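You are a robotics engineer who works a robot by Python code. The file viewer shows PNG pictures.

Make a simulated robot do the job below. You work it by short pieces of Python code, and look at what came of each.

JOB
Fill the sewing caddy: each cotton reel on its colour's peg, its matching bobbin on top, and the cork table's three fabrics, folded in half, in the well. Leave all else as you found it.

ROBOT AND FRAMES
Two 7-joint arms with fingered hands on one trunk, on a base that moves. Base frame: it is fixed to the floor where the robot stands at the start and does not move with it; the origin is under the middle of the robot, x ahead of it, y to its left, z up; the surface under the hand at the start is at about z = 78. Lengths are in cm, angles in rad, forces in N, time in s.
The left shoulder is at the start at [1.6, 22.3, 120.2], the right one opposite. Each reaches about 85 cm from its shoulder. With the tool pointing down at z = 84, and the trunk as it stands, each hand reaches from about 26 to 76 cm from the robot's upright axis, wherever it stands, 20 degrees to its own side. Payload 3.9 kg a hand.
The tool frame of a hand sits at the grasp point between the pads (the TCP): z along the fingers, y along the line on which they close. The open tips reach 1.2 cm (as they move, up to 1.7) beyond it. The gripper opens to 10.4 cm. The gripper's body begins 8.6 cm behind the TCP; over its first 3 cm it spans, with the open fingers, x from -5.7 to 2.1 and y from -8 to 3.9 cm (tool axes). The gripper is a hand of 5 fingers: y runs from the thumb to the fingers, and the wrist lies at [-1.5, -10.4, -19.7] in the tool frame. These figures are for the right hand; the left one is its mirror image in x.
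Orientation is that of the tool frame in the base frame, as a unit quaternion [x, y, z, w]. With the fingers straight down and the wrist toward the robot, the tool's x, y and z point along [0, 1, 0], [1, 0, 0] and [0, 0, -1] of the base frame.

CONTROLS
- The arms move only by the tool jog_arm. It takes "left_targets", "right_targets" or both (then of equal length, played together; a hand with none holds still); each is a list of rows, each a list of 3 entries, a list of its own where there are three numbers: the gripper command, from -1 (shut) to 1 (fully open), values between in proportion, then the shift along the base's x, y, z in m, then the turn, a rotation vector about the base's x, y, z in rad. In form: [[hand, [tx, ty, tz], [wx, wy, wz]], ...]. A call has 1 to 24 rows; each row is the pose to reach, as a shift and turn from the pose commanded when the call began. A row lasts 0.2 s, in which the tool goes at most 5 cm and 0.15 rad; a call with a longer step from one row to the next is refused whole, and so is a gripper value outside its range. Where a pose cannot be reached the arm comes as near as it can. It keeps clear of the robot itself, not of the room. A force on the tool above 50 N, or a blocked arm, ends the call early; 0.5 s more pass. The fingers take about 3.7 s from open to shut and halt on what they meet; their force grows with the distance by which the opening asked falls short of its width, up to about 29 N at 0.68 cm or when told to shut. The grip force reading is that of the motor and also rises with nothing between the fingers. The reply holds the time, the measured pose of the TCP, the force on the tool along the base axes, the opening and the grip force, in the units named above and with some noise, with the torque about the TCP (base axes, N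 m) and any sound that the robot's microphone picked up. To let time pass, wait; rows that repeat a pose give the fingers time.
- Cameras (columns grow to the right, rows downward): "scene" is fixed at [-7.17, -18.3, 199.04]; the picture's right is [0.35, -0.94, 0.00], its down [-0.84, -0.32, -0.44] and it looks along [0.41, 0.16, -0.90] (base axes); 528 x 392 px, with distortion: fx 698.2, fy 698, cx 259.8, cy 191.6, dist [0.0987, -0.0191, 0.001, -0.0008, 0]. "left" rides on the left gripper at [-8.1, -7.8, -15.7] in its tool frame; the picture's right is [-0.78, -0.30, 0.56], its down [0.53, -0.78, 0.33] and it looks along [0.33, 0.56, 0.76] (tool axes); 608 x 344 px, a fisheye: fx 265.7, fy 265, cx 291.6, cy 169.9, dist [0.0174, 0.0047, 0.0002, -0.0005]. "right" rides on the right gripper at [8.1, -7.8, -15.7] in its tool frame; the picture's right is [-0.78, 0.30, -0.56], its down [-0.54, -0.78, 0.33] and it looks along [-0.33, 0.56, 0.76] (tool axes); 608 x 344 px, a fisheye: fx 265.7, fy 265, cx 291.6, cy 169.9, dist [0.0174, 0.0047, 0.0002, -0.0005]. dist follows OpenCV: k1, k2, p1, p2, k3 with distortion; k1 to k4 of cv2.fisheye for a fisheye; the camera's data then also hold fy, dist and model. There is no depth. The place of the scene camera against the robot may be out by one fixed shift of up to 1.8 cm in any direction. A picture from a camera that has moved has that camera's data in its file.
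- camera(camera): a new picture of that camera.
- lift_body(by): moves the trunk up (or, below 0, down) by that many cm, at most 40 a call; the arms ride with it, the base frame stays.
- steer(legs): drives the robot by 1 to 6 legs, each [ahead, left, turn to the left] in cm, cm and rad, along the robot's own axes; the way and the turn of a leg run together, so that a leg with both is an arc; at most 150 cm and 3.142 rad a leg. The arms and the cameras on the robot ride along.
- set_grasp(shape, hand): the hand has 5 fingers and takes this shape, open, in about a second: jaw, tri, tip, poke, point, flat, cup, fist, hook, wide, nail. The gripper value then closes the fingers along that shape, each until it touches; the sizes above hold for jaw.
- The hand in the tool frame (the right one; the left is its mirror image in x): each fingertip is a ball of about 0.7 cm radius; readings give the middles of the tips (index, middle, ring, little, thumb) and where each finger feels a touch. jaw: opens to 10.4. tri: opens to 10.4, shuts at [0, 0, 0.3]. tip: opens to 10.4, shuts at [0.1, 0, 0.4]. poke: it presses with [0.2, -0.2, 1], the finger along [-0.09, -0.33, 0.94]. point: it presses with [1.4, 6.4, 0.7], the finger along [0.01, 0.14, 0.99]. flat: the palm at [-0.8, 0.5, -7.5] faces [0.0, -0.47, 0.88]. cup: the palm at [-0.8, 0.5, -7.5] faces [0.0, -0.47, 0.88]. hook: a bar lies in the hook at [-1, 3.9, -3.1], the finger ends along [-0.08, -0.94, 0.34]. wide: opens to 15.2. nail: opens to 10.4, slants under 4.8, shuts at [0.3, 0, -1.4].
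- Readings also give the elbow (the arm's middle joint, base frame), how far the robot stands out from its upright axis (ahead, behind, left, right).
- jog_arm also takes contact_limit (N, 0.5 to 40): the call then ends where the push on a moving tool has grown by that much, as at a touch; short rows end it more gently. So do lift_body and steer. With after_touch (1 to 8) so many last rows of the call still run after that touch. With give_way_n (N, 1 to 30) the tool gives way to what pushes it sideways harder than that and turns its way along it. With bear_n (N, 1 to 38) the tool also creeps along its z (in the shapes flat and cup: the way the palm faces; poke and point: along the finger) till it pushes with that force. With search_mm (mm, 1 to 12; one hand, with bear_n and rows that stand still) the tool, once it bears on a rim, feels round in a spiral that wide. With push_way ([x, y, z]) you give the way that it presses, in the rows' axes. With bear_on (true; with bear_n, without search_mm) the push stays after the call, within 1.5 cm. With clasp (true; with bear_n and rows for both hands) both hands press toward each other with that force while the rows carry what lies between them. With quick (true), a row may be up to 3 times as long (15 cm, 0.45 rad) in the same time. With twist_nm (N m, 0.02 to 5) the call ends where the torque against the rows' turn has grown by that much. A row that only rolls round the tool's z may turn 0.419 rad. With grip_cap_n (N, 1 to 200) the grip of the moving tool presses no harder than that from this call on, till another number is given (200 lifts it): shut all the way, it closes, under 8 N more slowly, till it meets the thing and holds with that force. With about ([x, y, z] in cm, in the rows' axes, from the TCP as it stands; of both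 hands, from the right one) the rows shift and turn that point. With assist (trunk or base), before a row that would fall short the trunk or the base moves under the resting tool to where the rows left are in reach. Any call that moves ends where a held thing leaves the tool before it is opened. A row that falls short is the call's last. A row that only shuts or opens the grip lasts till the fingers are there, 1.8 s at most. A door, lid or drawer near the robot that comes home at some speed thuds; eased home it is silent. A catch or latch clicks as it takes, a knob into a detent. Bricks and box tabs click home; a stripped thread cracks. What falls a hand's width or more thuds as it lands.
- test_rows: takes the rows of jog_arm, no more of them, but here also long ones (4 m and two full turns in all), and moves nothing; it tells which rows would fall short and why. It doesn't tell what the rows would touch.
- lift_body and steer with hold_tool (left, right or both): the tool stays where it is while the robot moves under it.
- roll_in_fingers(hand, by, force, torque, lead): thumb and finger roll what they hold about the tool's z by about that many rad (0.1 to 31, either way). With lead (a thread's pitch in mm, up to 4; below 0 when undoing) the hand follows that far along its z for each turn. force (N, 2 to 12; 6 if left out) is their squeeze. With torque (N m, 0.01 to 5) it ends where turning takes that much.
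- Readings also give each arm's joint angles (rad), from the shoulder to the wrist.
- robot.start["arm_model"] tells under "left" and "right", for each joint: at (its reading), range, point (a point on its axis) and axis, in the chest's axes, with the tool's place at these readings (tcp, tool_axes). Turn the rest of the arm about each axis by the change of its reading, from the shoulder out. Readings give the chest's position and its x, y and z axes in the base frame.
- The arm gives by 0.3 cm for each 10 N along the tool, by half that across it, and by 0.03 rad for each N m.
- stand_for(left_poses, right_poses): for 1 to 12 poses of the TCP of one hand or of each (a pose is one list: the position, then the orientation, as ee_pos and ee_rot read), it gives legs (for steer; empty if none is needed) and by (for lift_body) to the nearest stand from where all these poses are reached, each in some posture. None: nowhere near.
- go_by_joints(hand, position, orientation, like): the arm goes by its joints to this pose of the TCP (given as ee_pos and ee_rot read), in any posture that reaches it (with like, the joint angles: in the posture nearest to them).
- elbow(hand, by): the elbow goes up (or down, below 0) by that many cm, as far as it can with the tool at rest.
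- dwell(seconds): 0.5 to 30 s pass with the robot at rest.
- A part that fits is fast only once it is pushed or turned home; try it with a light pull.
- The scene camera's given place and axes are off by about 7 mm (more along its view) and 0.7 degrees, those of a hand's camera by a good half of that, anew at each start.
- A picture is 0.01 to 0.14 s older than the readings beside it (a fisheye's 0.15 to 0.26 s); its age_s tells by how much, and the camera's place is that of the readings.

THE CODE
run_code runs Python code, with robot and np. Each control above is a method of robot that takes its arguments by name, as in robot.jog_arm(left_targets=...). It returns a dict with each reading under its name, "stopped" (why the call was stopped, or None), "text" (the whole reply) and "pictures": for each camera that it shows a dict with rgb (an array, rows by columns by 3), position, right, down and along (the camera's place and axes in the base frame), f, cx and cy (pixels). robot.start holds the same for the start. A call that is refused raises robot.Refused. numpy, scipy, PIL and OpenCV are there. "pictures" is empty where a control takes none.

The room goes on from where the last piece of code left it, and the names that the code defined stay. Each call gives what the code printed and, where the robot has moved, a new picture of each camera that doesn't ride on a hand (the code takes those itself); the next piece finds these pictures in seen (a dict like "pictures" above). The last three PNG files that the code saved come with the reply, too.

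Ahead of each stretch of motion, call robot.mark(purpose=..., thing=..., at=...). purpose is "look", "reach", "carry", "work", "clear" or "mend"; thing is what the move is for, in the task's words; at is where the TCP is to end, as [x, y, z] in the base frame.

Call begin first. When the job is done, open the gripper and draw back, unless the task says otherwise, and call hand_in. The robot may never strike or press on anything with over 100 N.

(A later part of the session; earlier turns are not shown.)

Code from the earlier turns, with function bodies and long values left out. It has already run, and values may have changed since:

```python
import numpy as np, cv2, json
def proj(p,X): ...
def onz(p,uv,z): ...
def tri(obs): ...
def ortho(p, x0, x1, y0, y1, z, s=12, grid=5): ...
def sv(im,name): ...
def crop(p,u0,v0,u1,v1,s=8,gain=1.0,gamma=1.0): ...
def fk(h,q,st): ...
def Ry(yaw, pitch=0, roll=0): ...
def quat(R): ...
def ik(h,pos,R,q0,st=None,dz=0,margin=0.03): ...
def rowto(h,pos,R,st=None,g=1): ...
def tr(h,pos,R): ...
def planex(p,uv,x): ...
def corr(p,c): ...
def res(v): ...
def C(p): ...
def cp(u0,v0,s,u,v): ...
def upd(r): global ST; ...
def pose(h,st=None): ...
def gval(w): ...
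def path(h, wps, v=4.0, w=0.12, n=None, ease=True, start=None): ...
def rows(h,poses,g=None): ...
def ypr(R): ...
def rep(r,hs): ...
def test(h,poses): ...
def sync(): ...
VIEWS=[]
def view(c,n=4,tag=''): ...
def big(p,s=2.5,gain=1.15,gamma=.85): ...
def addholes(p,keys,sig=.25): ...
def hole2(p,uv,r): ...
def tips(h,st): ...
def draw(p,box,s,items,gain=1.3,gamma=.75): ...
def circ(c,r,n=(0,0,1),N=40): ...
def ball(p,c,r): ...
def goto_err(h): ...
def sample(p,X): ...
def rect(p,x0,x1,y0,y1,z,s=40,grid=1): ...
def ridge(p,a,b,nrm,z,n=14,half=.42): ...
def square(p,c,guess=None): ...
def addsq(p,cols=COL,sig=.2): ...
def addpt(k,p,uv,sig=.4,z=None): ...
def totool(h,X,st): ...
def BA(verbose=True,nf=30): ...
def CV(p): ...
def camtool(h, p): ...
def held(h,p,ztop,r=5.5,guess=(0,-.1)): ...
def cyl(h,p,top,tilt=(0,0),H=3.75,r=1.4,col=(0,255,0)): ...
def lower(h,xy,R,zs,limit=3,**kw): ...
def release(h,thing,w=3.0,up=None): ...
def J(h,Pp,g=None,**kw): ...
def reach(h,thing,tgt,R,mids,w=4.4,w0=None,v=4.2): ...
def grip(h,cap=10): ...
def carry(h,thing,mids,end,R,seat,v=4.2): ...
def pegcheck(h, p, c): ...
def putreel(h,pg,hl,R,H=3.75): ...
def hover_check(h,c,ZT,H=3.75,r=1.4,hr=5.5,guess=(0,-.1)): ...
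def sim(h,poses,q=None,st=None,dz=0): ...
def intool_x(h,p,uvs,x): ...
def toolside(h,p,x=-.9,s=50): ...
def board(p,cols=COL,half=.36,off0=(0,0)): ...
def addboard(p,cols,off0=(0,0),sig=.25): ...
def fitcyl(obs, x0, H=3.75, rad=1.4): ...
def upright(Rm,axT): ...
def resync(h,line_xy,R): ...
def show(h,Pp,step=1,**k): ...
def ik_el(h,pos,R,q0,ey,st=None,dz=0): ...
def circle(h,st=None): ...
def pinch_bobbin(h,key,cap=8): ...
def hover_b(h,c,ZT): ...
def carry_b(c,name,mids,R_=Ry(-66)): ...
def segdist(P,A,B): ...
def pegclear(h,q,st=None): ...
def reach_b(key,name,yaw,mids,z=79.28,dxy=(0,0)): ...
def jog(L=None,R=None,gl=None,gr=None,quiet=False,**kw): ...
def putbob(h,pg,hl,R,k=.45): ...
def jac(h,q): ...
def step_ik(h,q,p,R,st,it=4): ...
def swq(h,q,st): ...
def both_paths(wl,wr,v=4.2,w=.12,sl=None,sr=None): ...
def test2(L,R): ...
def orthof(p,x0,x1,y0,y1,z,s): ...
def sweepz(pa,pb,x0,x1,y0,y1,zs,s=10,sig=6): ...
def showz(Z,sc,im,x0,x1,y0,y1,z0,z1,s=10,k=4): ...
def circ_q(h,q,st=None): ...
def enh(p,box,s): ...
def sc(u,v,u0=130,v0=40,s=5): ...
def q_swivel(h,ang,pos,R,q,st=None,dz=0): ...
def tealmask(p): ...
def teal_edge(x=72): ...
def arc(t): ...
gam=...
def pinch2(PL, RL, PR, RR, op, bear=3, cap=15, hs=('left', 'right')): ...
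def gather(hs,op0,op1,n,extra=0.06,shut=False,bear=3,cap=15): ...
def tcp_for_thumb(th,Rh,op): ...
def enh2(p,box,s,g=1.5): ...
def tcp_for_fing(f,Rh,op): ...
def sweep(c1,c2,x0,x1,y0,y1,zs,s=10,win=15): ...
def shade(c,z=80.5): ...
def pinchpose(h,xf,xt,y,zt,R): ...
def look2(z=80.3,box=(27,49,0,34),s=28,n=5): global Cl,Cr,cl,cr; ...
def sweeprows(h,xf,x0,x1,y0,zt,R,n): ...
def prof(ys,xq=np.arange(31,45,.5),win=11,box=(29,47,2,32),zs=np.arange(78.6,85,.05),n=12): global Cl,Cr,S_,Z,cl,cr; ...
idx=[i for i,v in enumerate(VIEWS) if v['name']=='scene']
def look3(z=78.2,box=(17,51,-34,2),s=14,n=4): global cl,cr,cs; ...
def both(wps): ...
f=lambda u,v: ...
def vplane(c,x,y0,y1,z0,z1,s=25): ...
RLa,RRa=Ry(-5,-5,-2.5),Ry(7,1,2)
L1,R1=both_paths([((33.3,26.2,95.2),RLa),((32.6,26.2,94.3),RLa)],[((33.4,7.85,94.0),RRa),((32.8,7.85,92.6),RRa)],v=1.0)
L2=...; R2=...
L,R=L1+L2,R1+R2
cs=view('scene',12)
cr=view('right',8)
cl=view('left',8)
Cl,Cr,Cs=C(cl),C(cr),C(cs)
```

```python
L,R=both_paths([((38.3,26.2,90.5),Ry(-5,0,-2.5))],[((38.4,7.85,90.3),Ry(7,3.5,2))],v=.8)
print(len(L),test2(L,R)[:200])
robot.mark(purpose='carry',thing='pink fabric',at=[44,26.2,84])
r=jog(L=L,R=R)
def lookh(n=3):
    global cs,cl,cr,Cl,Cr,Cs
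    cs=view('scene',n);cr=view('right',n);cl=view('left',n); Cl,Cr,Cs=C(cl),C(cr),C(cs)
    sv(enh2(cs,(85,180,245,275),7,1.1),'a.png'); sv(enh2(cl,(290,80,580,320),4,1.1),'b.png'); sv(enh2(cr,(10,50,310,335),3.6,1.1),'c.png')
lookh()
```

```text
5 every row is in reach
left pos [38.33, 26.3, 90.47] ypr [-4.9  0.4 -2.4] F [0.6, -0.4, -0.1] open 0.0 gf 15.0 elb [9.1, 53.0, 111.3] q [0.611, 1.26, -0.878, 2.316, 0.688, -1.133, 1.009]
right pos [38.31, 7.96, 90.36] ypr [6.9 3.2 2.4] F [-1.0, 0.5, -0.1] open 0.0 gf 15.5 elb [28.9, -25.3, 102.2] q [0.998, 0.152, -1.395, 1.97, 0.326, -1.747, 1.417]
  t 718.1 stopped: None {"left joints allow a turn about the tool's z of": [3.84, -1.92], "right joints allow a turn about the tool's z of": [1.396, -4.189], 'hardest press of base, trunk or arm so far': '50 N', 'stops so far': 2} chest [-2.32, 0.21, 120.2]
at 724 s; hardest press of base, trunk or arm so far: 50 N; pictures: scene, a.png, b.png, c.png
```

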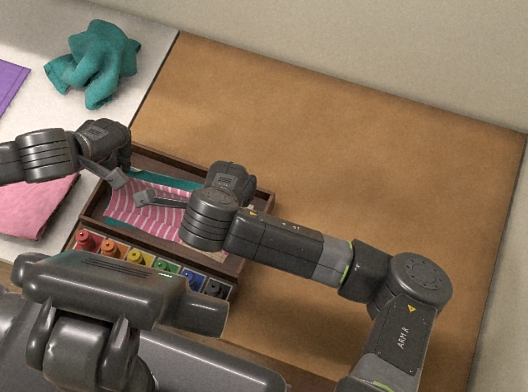

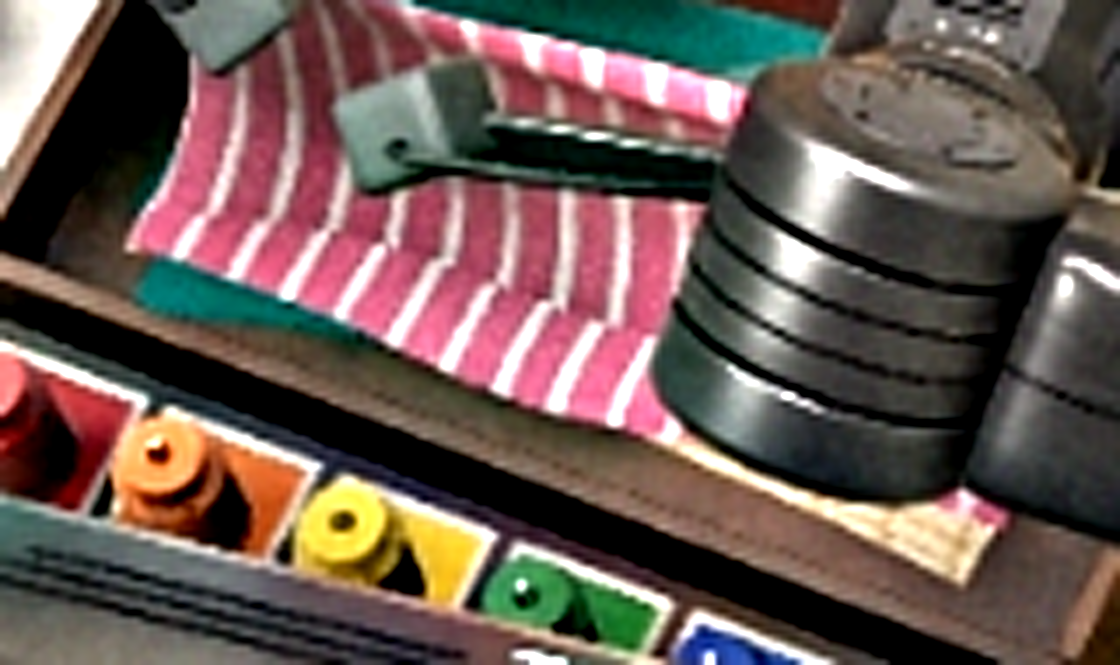

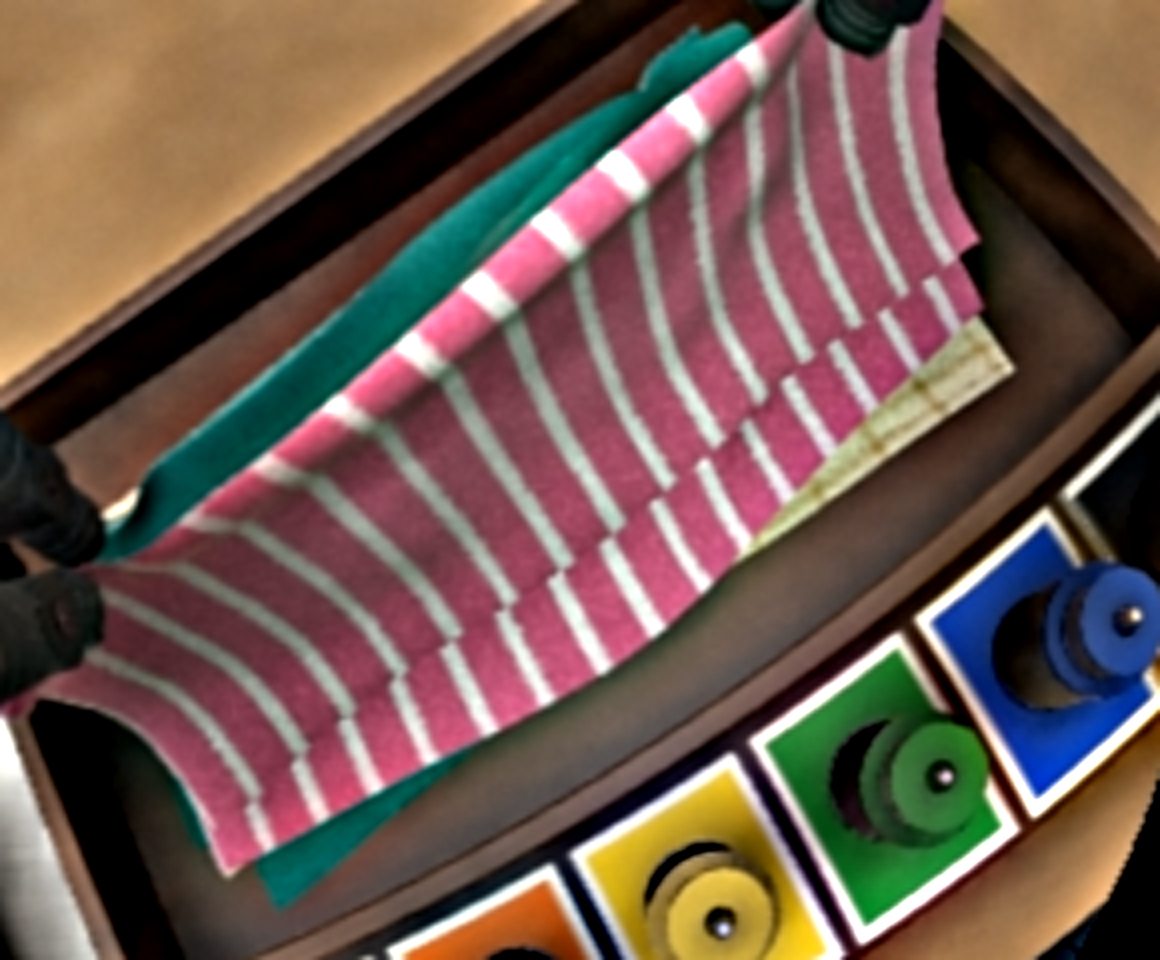

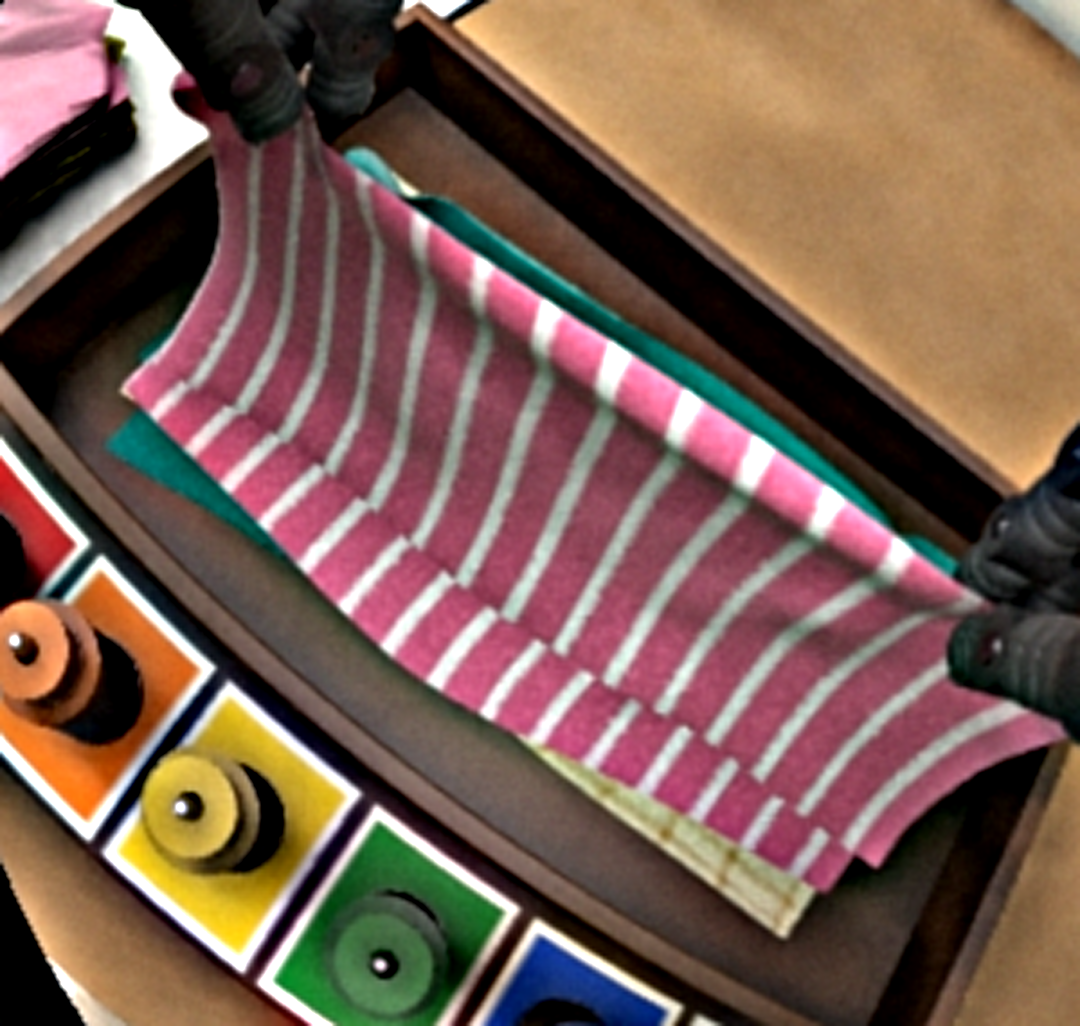

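```python
sv(np.vstack([gam(ortho(c,27,49,0,34,80.3,24,5)) for c in (Cl,Cr)]),'c.png')
L,R=both_paths([((39.0,26.2,87.8),Ry(-5,2.5,-2.5)),((41.0,26.2,85.5),Ry(-5,6,-2.5)),((43.3,26.2,84.2),Ry(-5,9,-2.5))],[((38.8,7.85,87.7),Ry(7,5,2)),((40.5,7.85,85.7),Ry(7,7,2)),((42.5,7.85,84.6),Ry(7,9,2))],v=1.2)
print(len(L),test2(L,R)[:200])
r=jog(L=L,R=R,contact_limit=5)
look2(n=3)
```

```text
9 every row is in reach
left pos [43.34, 26.3, 84.16] ypr [-4.6  9.4 -2.5] F [0.3, -0.5, 0.3] open 0.0 gf 14.8 elb [9.6, 51.4, 107.2] q [0.496, 1.138, -0.948, 2.114, 0.333, -0.899, 1.096]
right pos [42.43, 7.97, 84.63] ypr [7.1 8.8 2.1] F [-1.3, 0.7, 0.4] open 0.0 gf 15.3 elb [27.8, -26.3, 100.8] q [0.949, 0.182, -1.492, 1.81, 0.155, -1.52, 1.442]
  t 731.4 stopped: None {"left joints allow a turn about the tool's z of": [0.524, -2.094], "right joints allow a turn about the tool's z of": [0.873, -1.396], 'hardest press of base, trunk or arm so far': '50 N', 'stops so far': 2} chest [-2.3, 0.2, 120.25]
at 735 s; hardest press of base, trunk or arm so far: 50 N; pictures: scene, c.png, b.png, a.png
```

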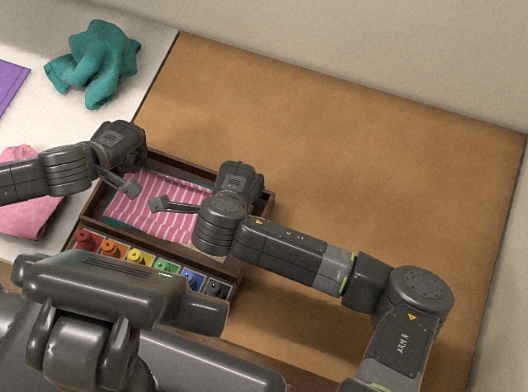

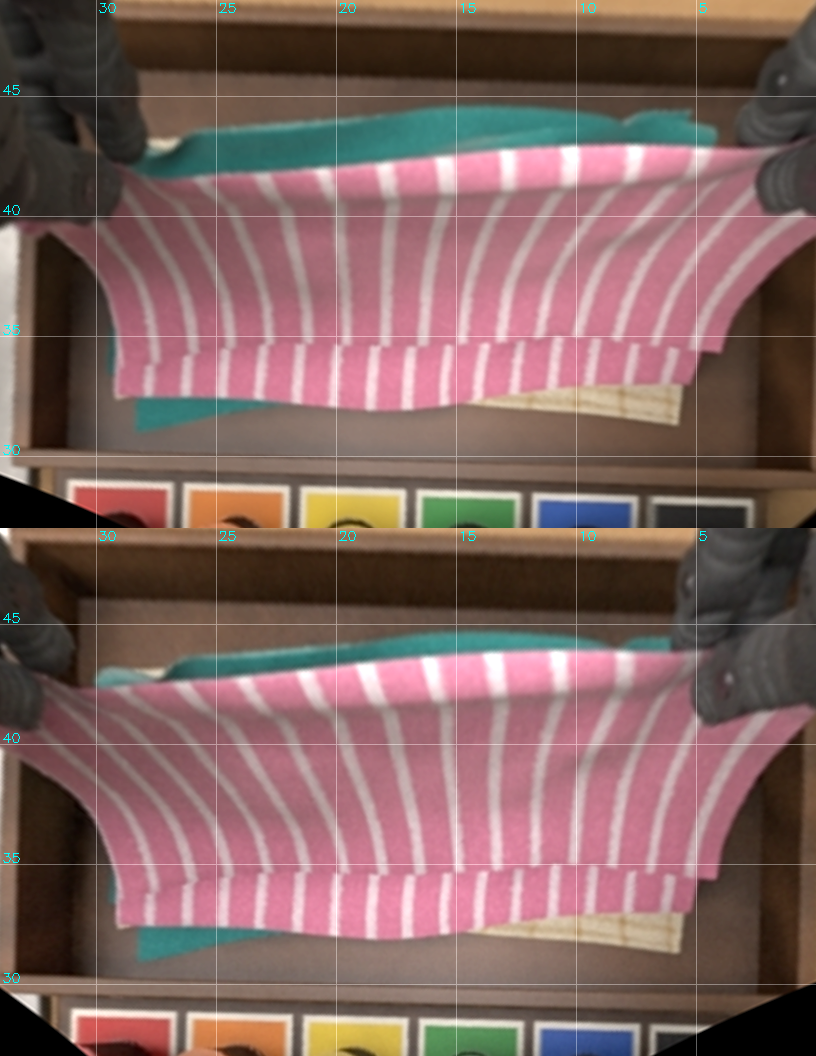

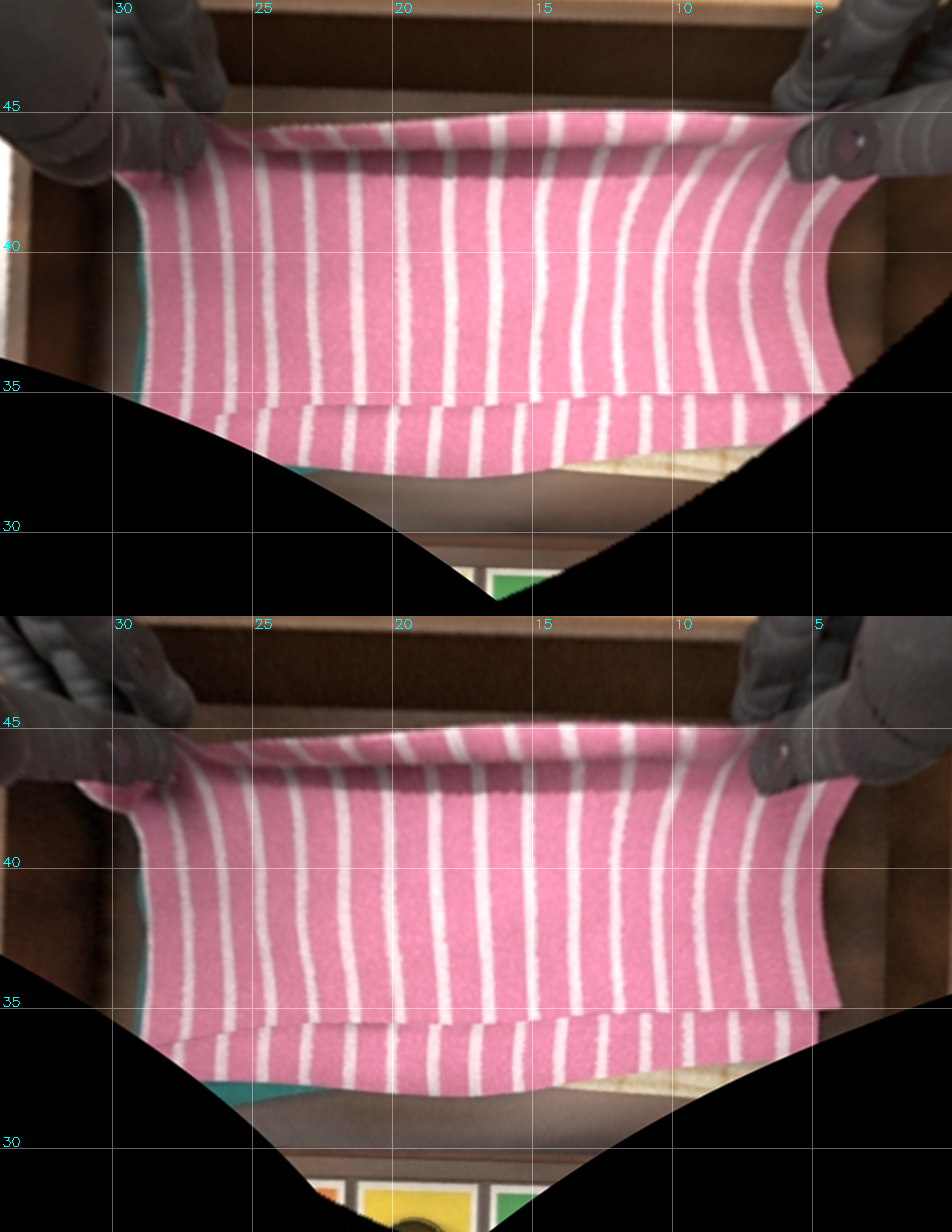

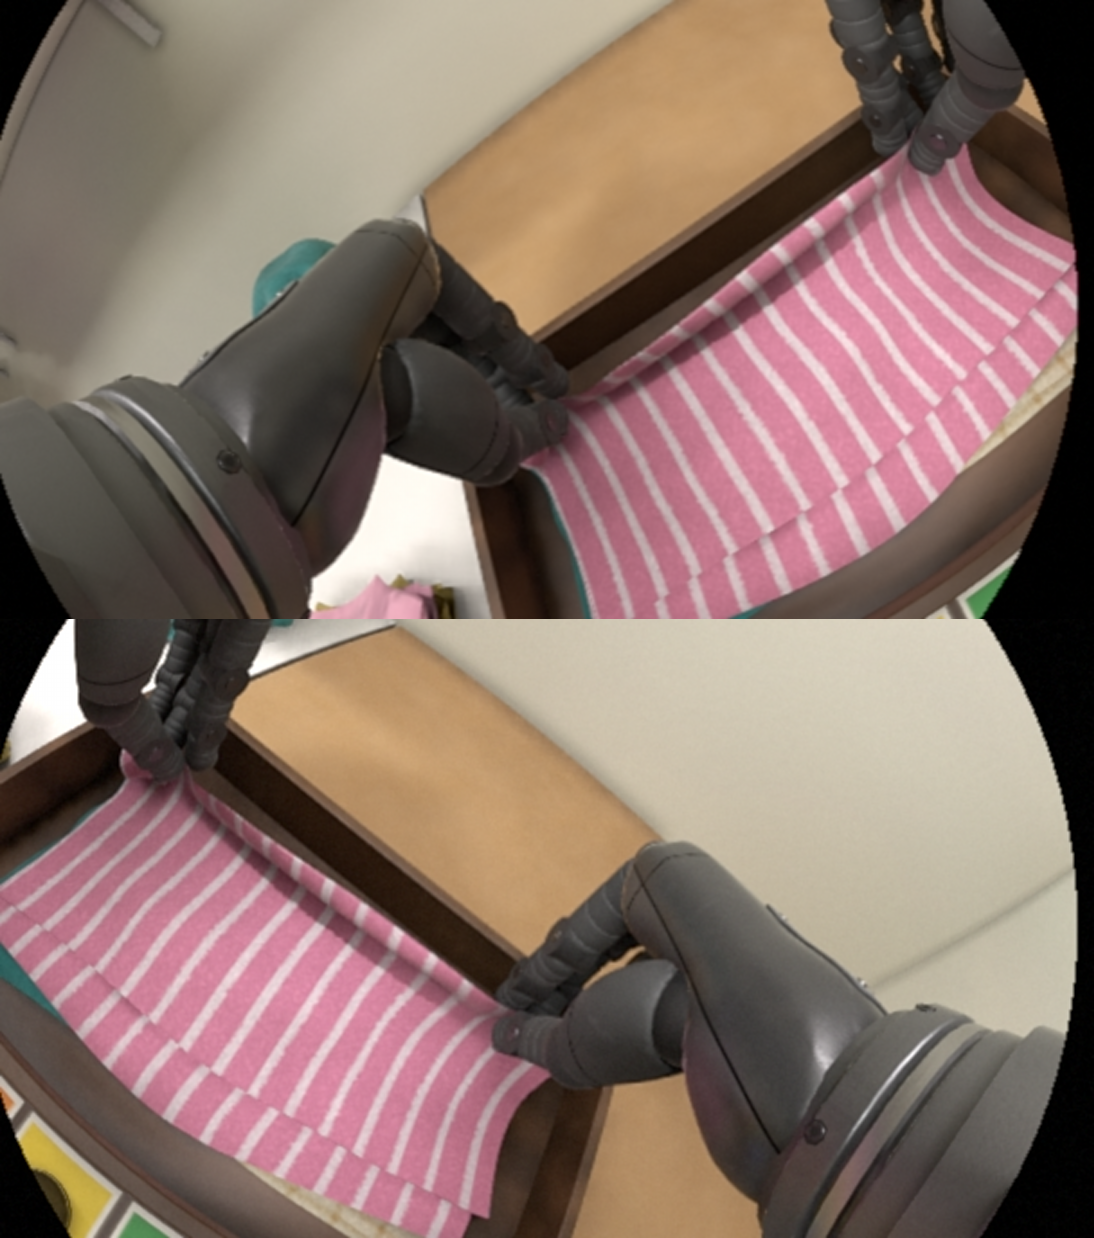

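```python
L,R=both_paths([((44.2,26.2,84.1),Ry(-5,-4,-2.5))],[((43.0,7.85,84.5),Ry(7,-4,2))],v=1.2,w=.07)
n1=len(L)
RLb,RRb=L[-1][1],R[-1][1]
dl=[(.1,0),(.3,0),(.6,.1),(.9,.3),(1.2,.8),(1.4,1.8),(1.3,3.4),(.8,5.2),(.3,6.2)]
dr=[(.1,0),(.4,0),(.8,0),(1.2,.2),(1.7,.6),(2.1,1.6),(2.2,3.2),(1.8,5.0),(1.4,6.0)]
L+= [(L[n1-1][0]+np.array([a,0,b]),RLb) for a,b in dl]; R+=[(R[n1-1][0]+np.array([a,0,b]),RRb) for a,b in dr]
g=[-1]*n1+[gval(w) for w in (.6,1.1,1.6,2.0,2.4,2.8,3.3,3.8,4.2)]
print(n1,test2(L,R)[:200])
robot.mark(purpose='clear',thing='pink fabric',at=L[-1][0].round(1).tolist())
r=jog(L=L,R=R,gl=g,gr=g)
look2(z=80.8,n=3)
```

```text
5 every row is in reach
left pos [44.61, 26.31, 90.29] ypr [-4.9 -3.8 -2.4] F [0.2, 0.3, 0.2] open 4.22 gf 0.0 elb [14.1, 50.5, 109.1] q [0.789, 1.084, -0.925, 2.058, 0.836, -1.208, 0.827]
right pos [44.28, 7.92, 90.48] ypr [ 6.9 -4.1  2.4] F [-1.2, -0.3, 0.4] open 4.19 gf 0.0 elb [30.51, -24.9, 105.0] q [1.089, 0.14, -1.316, 1.723, 0.543, -1.607, 1.281]
  t 743.7 stopped: None {"left joints allow a turn about the tool's z of": [3.491, -2.094], "right joints allow a turn about the tool's z of": [1.92, -2.793], 'hardest press of base, trunk or arm so far': '50 N', 'stops so far': 2} chest [-2.26, 0.21, 120.31]
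at 744 s; hardest press of base, trunk or arm so far: 50 N; pictures: scene, b.png, a.png
```

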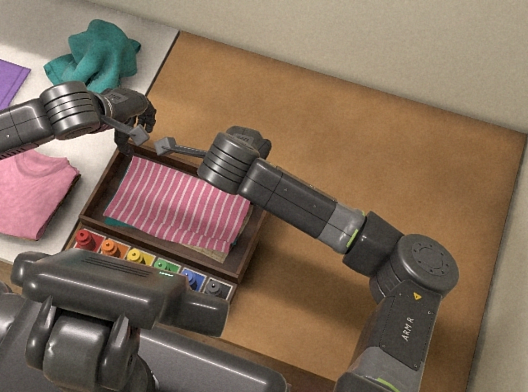

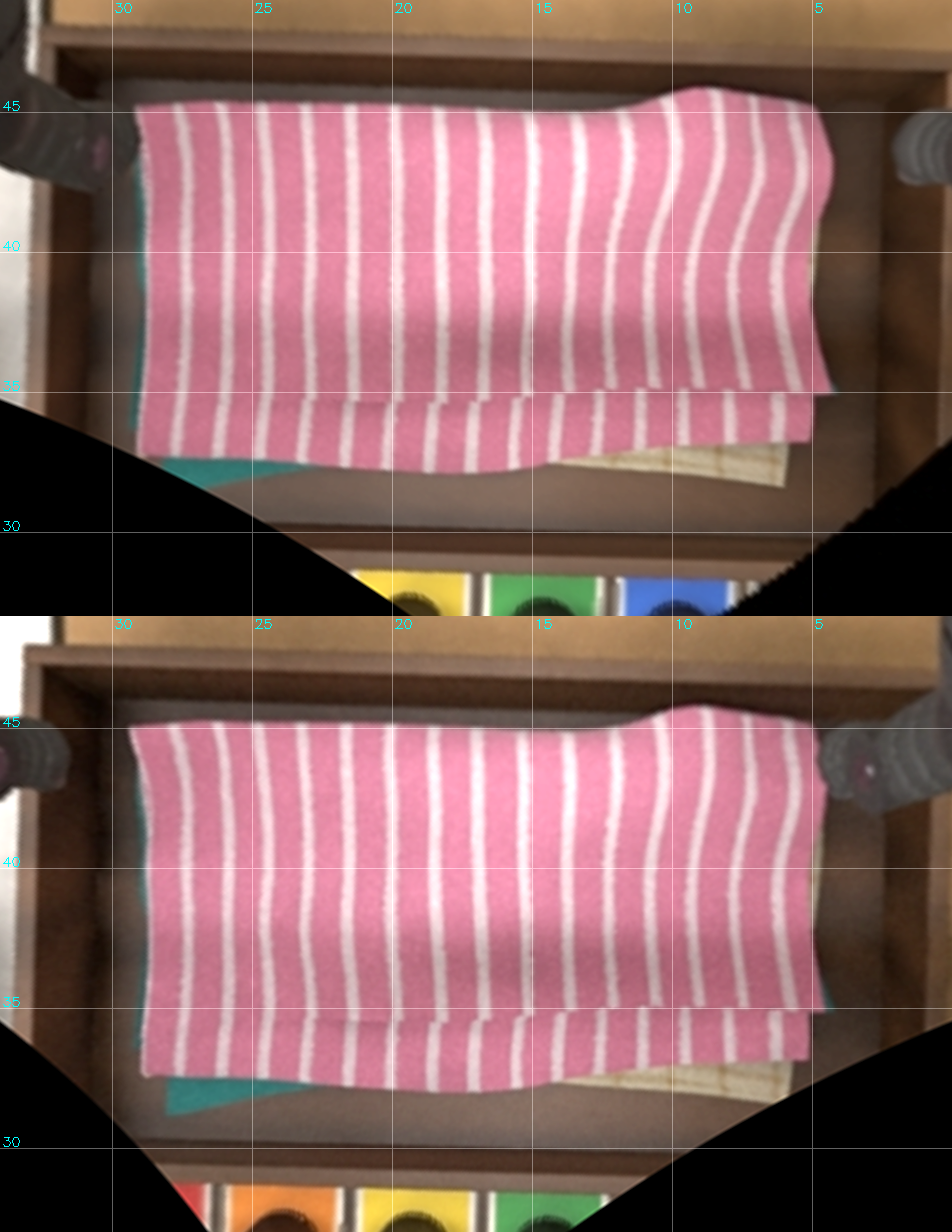

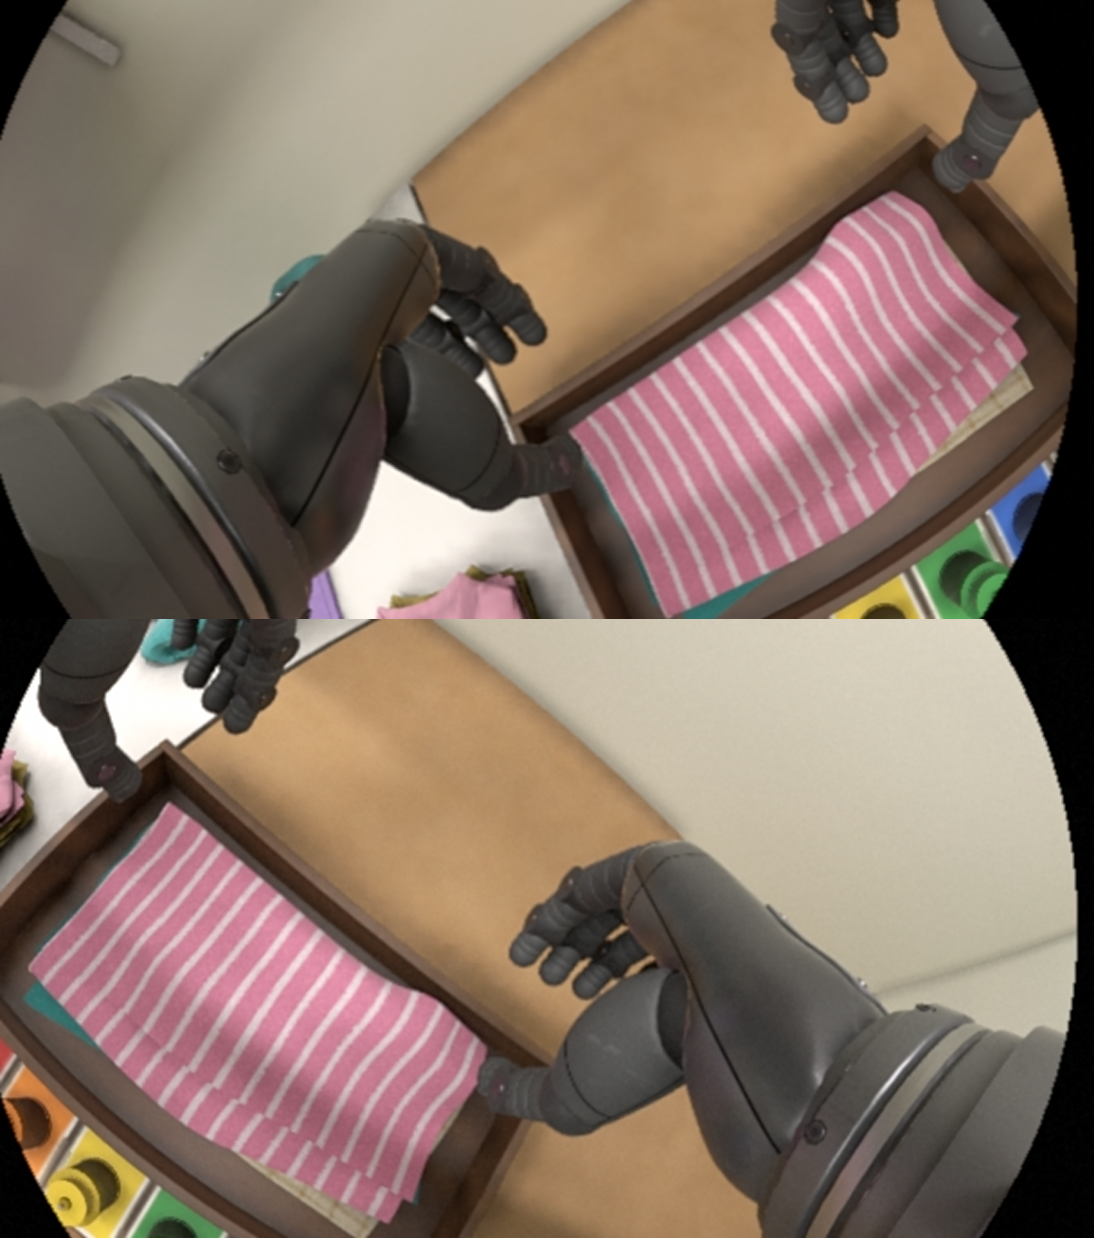

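```python
prof((6,7,8,9,10,12,14,17,20,23,26,28),n=6,xq=np.arange(33,46,1.),win=15,zs=np.arange(79.6,84.8,.05))
cs=view('scene',8); sv(crop(cs,60,120,300,320,4.5,1.15,.85),'a.png')
```

```text
x   33.0  34.0  35.0  36.0  37.0  38.0  39.0  40.0  41.0  42.0  43.0  44.0  45.0
 6  0.42  1.25  1.51  1.44  1.06  0.69  0.57  0.69  1.12  1.77  2.06  1.97  1.89
 7  0.61  1.05  1.22  1.14  0.84  0.62  0.62  0.82  1.36  1.94  2.20  2.09  2.06
 8  0.65  0.85  0.97  0.94  0.69  0.54  0.60  0.87  1.42  2.06  2.35  2.29  2.27
 9  0.39  0.52  0.65  0.64  0.50  0.50  0.62  0.97  1.54  2.22  2.55  2.55  2.45
10  0.25  0.40  0.45  0.46  0.45  0.50  0.66  1.01  1.65  2.30  2.66  2.60  2.00
12  0.20  0.34  0.40  0.40  0.50  0.70  0.99  1.32  1.85  2.42  2.70  2.55  2.00
14  0.21  0.35  0.45  0.50  0.74  1.12  1.49  1.77  2.17  2.45  2.55  2.42  2.06
17  0.37  0.41  0.57  0.92  1.40  1.81  1.97  2.05  2.10  2.24  2.30  2.19  1.90
20  0.21  0.39  0.77  1.27  1.70  1.91  1.89  1.75  1.70  1.80  1.92  1.80  1.55
23  0.25  0.35  0.62  0.97  1.31  1.42  1.35  1.25  1.26  1.40  1.55  1.55  1.37
26  0.05  0.15  0.30  0.45  0.64  0.75  0.80  0.80  0.80  0.90  1.07  1.25  1.25
28  0.05  0.15  0.20  0.26  0.35  0.47  0.62  0.65  0.65  0.72  1.02  1.64  1.64
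at 744 s; hardest press of base, trunk or arm so far: 50 N; pictures: c.png, a.png
```

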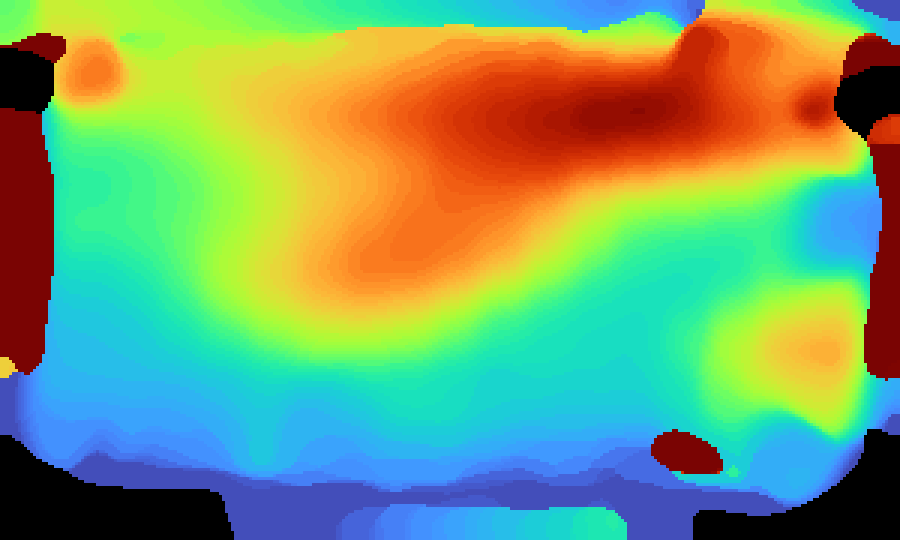

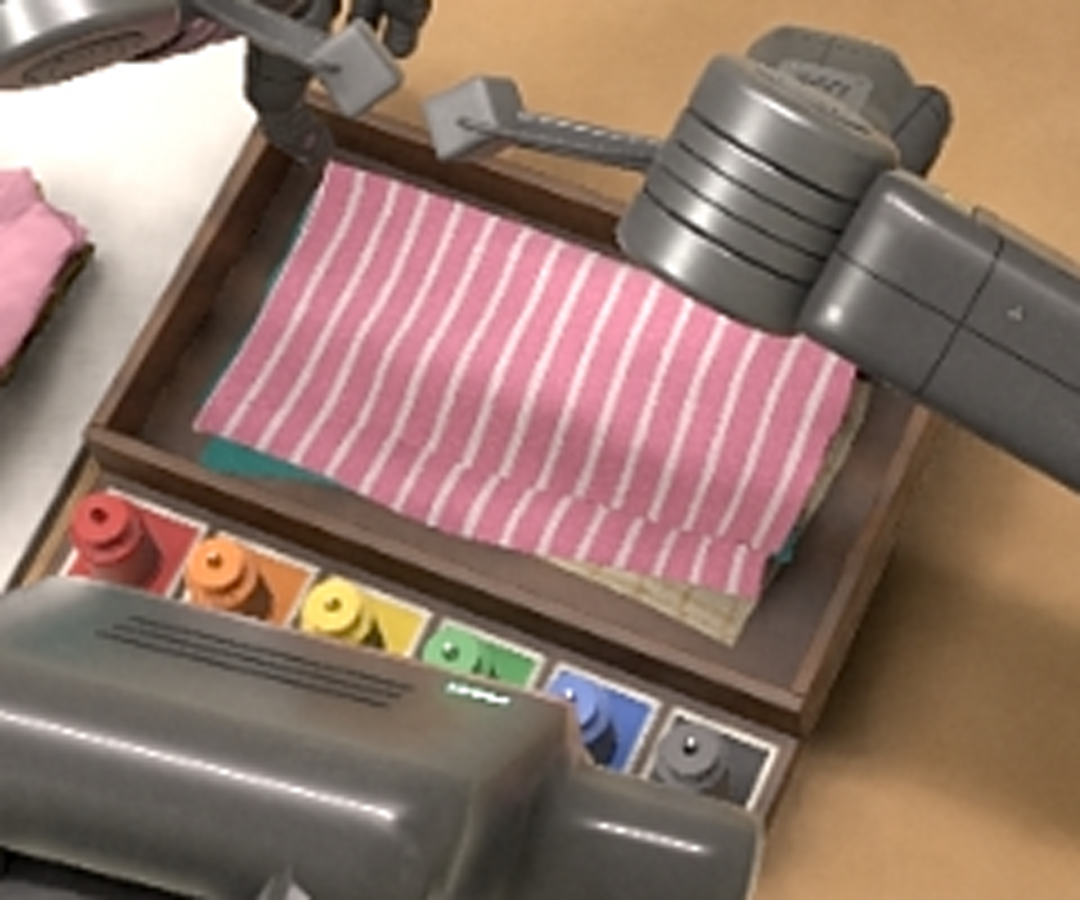

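```python
L,R=both_paths([((42,29,100),Ry(-3,6,-2))],[((42,6,100),Ry(5,8,2))],v=1.2)
s=sim('right',R); print(len(L),test2(L,R)[:150],[circ_q('right',a[2]) for a in s][::3],circ_q('right',s[-1][2]))
if test2(L,R).startswith('every') and min(circ_q('right',a[2])[0] for a in s)>-30.5:
    n=len(L); g=list(np.linspace(gval(4.8),1,n))
    robot.mark(purpose='clear',thing='sewing caddy',at=[42,29,100])
    r=jog(L=L,R=R,gl=g,gr=g)
    cs=view('scene',8);cr=view('right',4);cl=view('left',4)
    sv(np.vstack([big(cl,1.8),big(cr,1.8)]),'a.png'); sv(big(cs,2.2),'b.png'); sv(big(VIEWS[idx[0]],2.2),'c.png')
```

```text
10 every row is in reach [(np.float64(-25.8), 63), (np.float64(-26.5), 63), (np.float64(-27.0), 64), (np.float64(-27.2), 65)] (np.float64(-27.2), 65)
left pos [42.06, 29.14, 99.95] ypr [-2.9  6.3 -1.9] F [0.4, 0.4, 0.3] open 9.67 gf 0.0 elb [9.1, 53.8, 114.8] q [0.812, 1.332, -0.782, 2.299, 0.895, -1.18, 0.927]
right pos [41.81, 6.09, 100.02] ypr [5.  7.8 2.3] F [-1.2, -0.2, -0.1] open 10.35 gf 0.0 elb [32.6, -26.7, 110.5] q [1.274, 0.194, -1.351, 2.021, 0.539, -1.799, 1.478]
  t 746.2 stopped: None {"left joints allow a turn about the tool's z of": [3.84, -1.92], "right joints allow a turn about the tool's z of": [1.396, -4.189], 'hardest press of base, trunk or arm so far': '50 N', 'stops so far': 2} chest [-2.3, 0.22, 120.29]
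at 755 s; hardest press of base, trunk or arm so far: 50 N; pictures: scene, a.png, b.png, c.png
```

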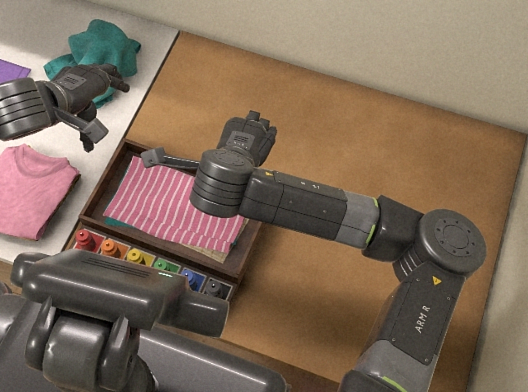

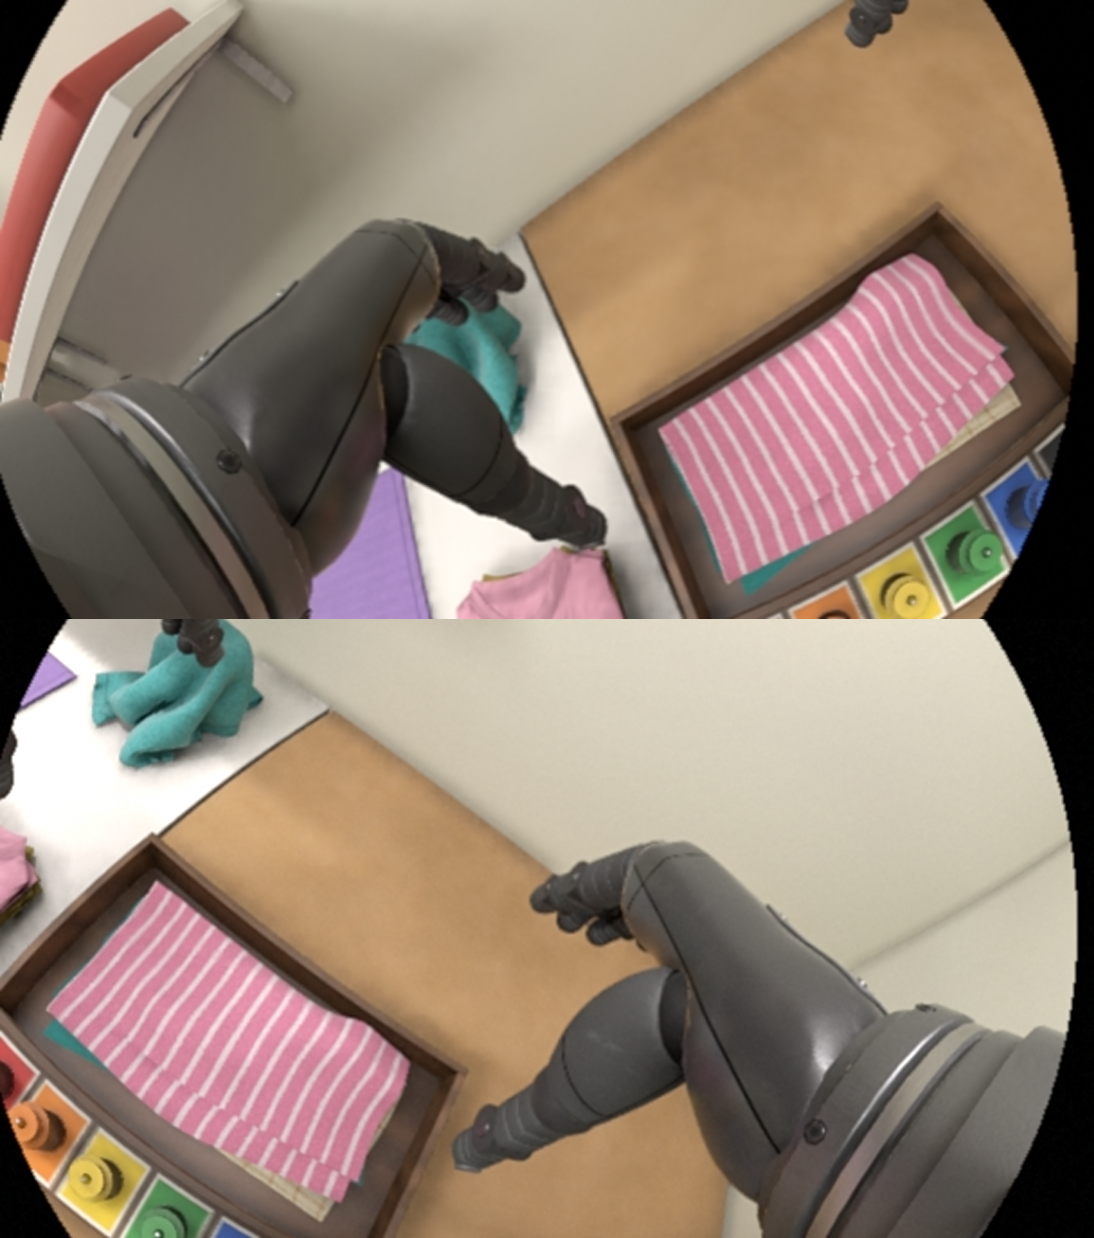

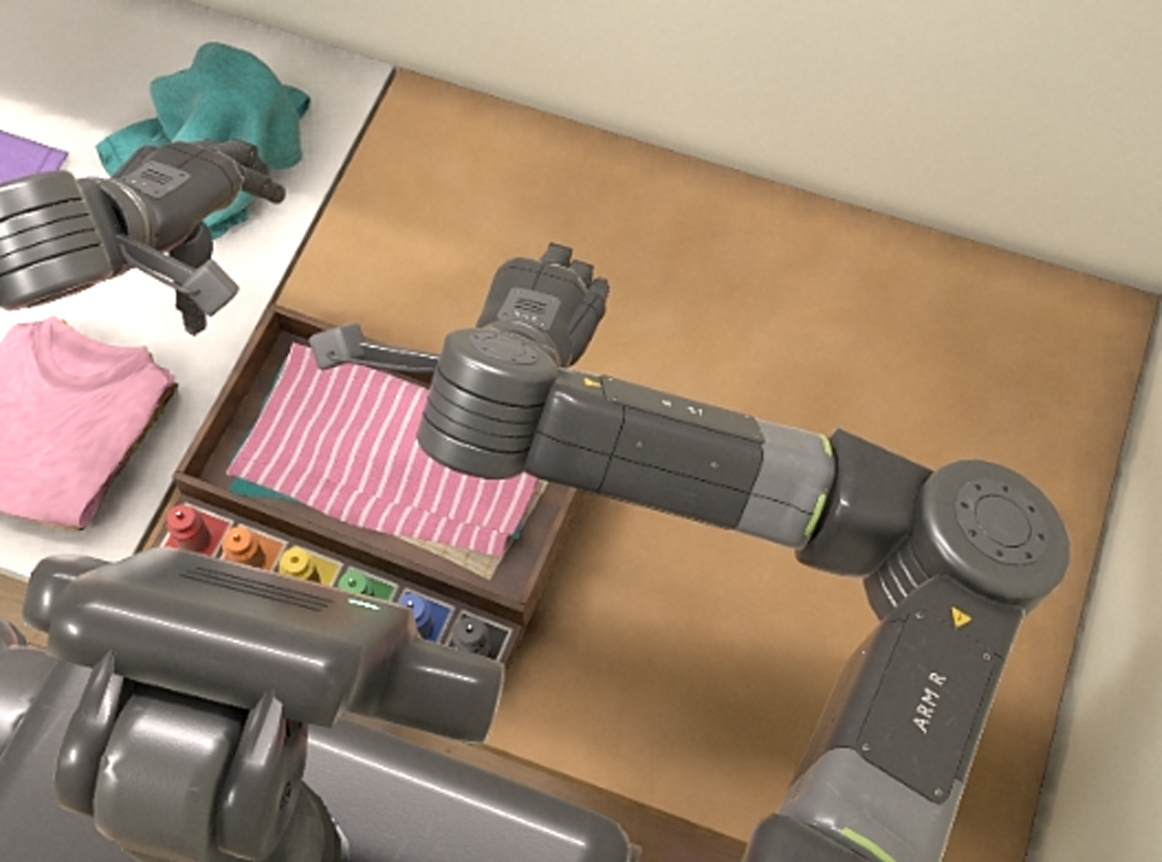

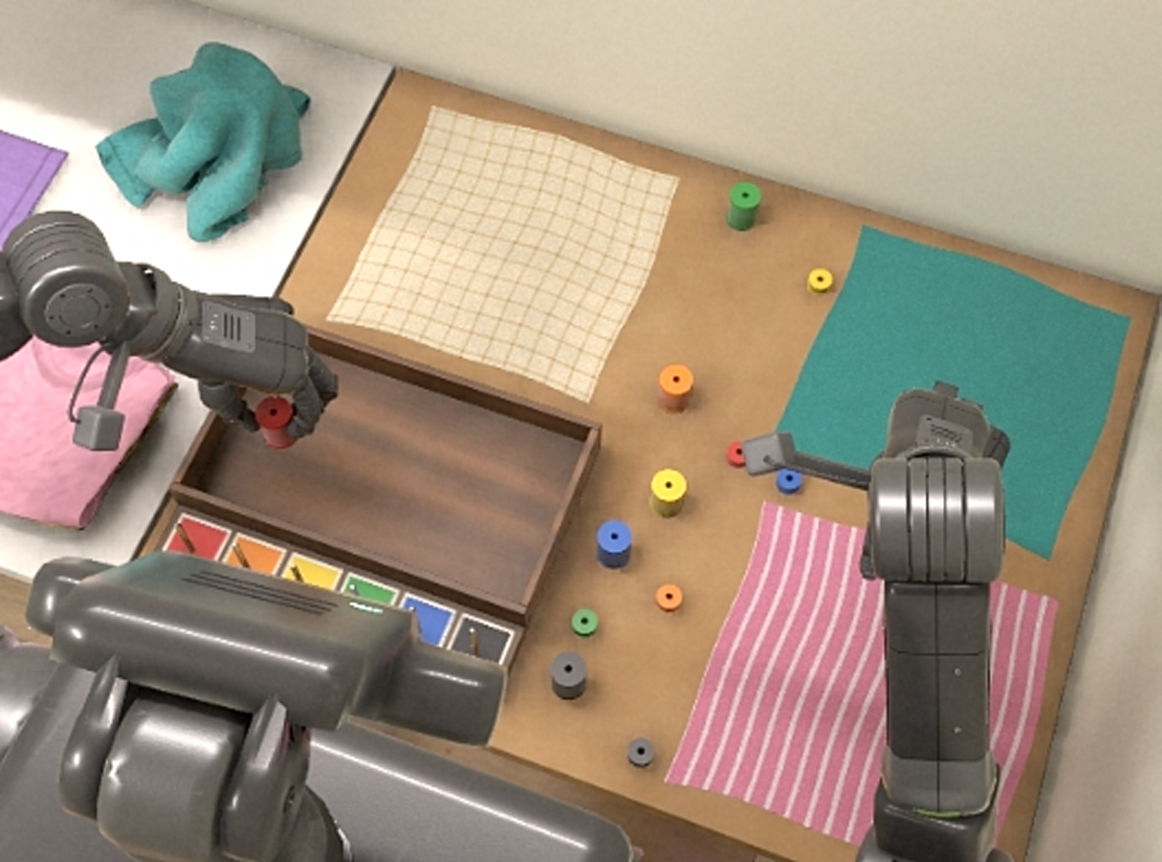

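Request:
hand_in()

```text
Handed in.
```

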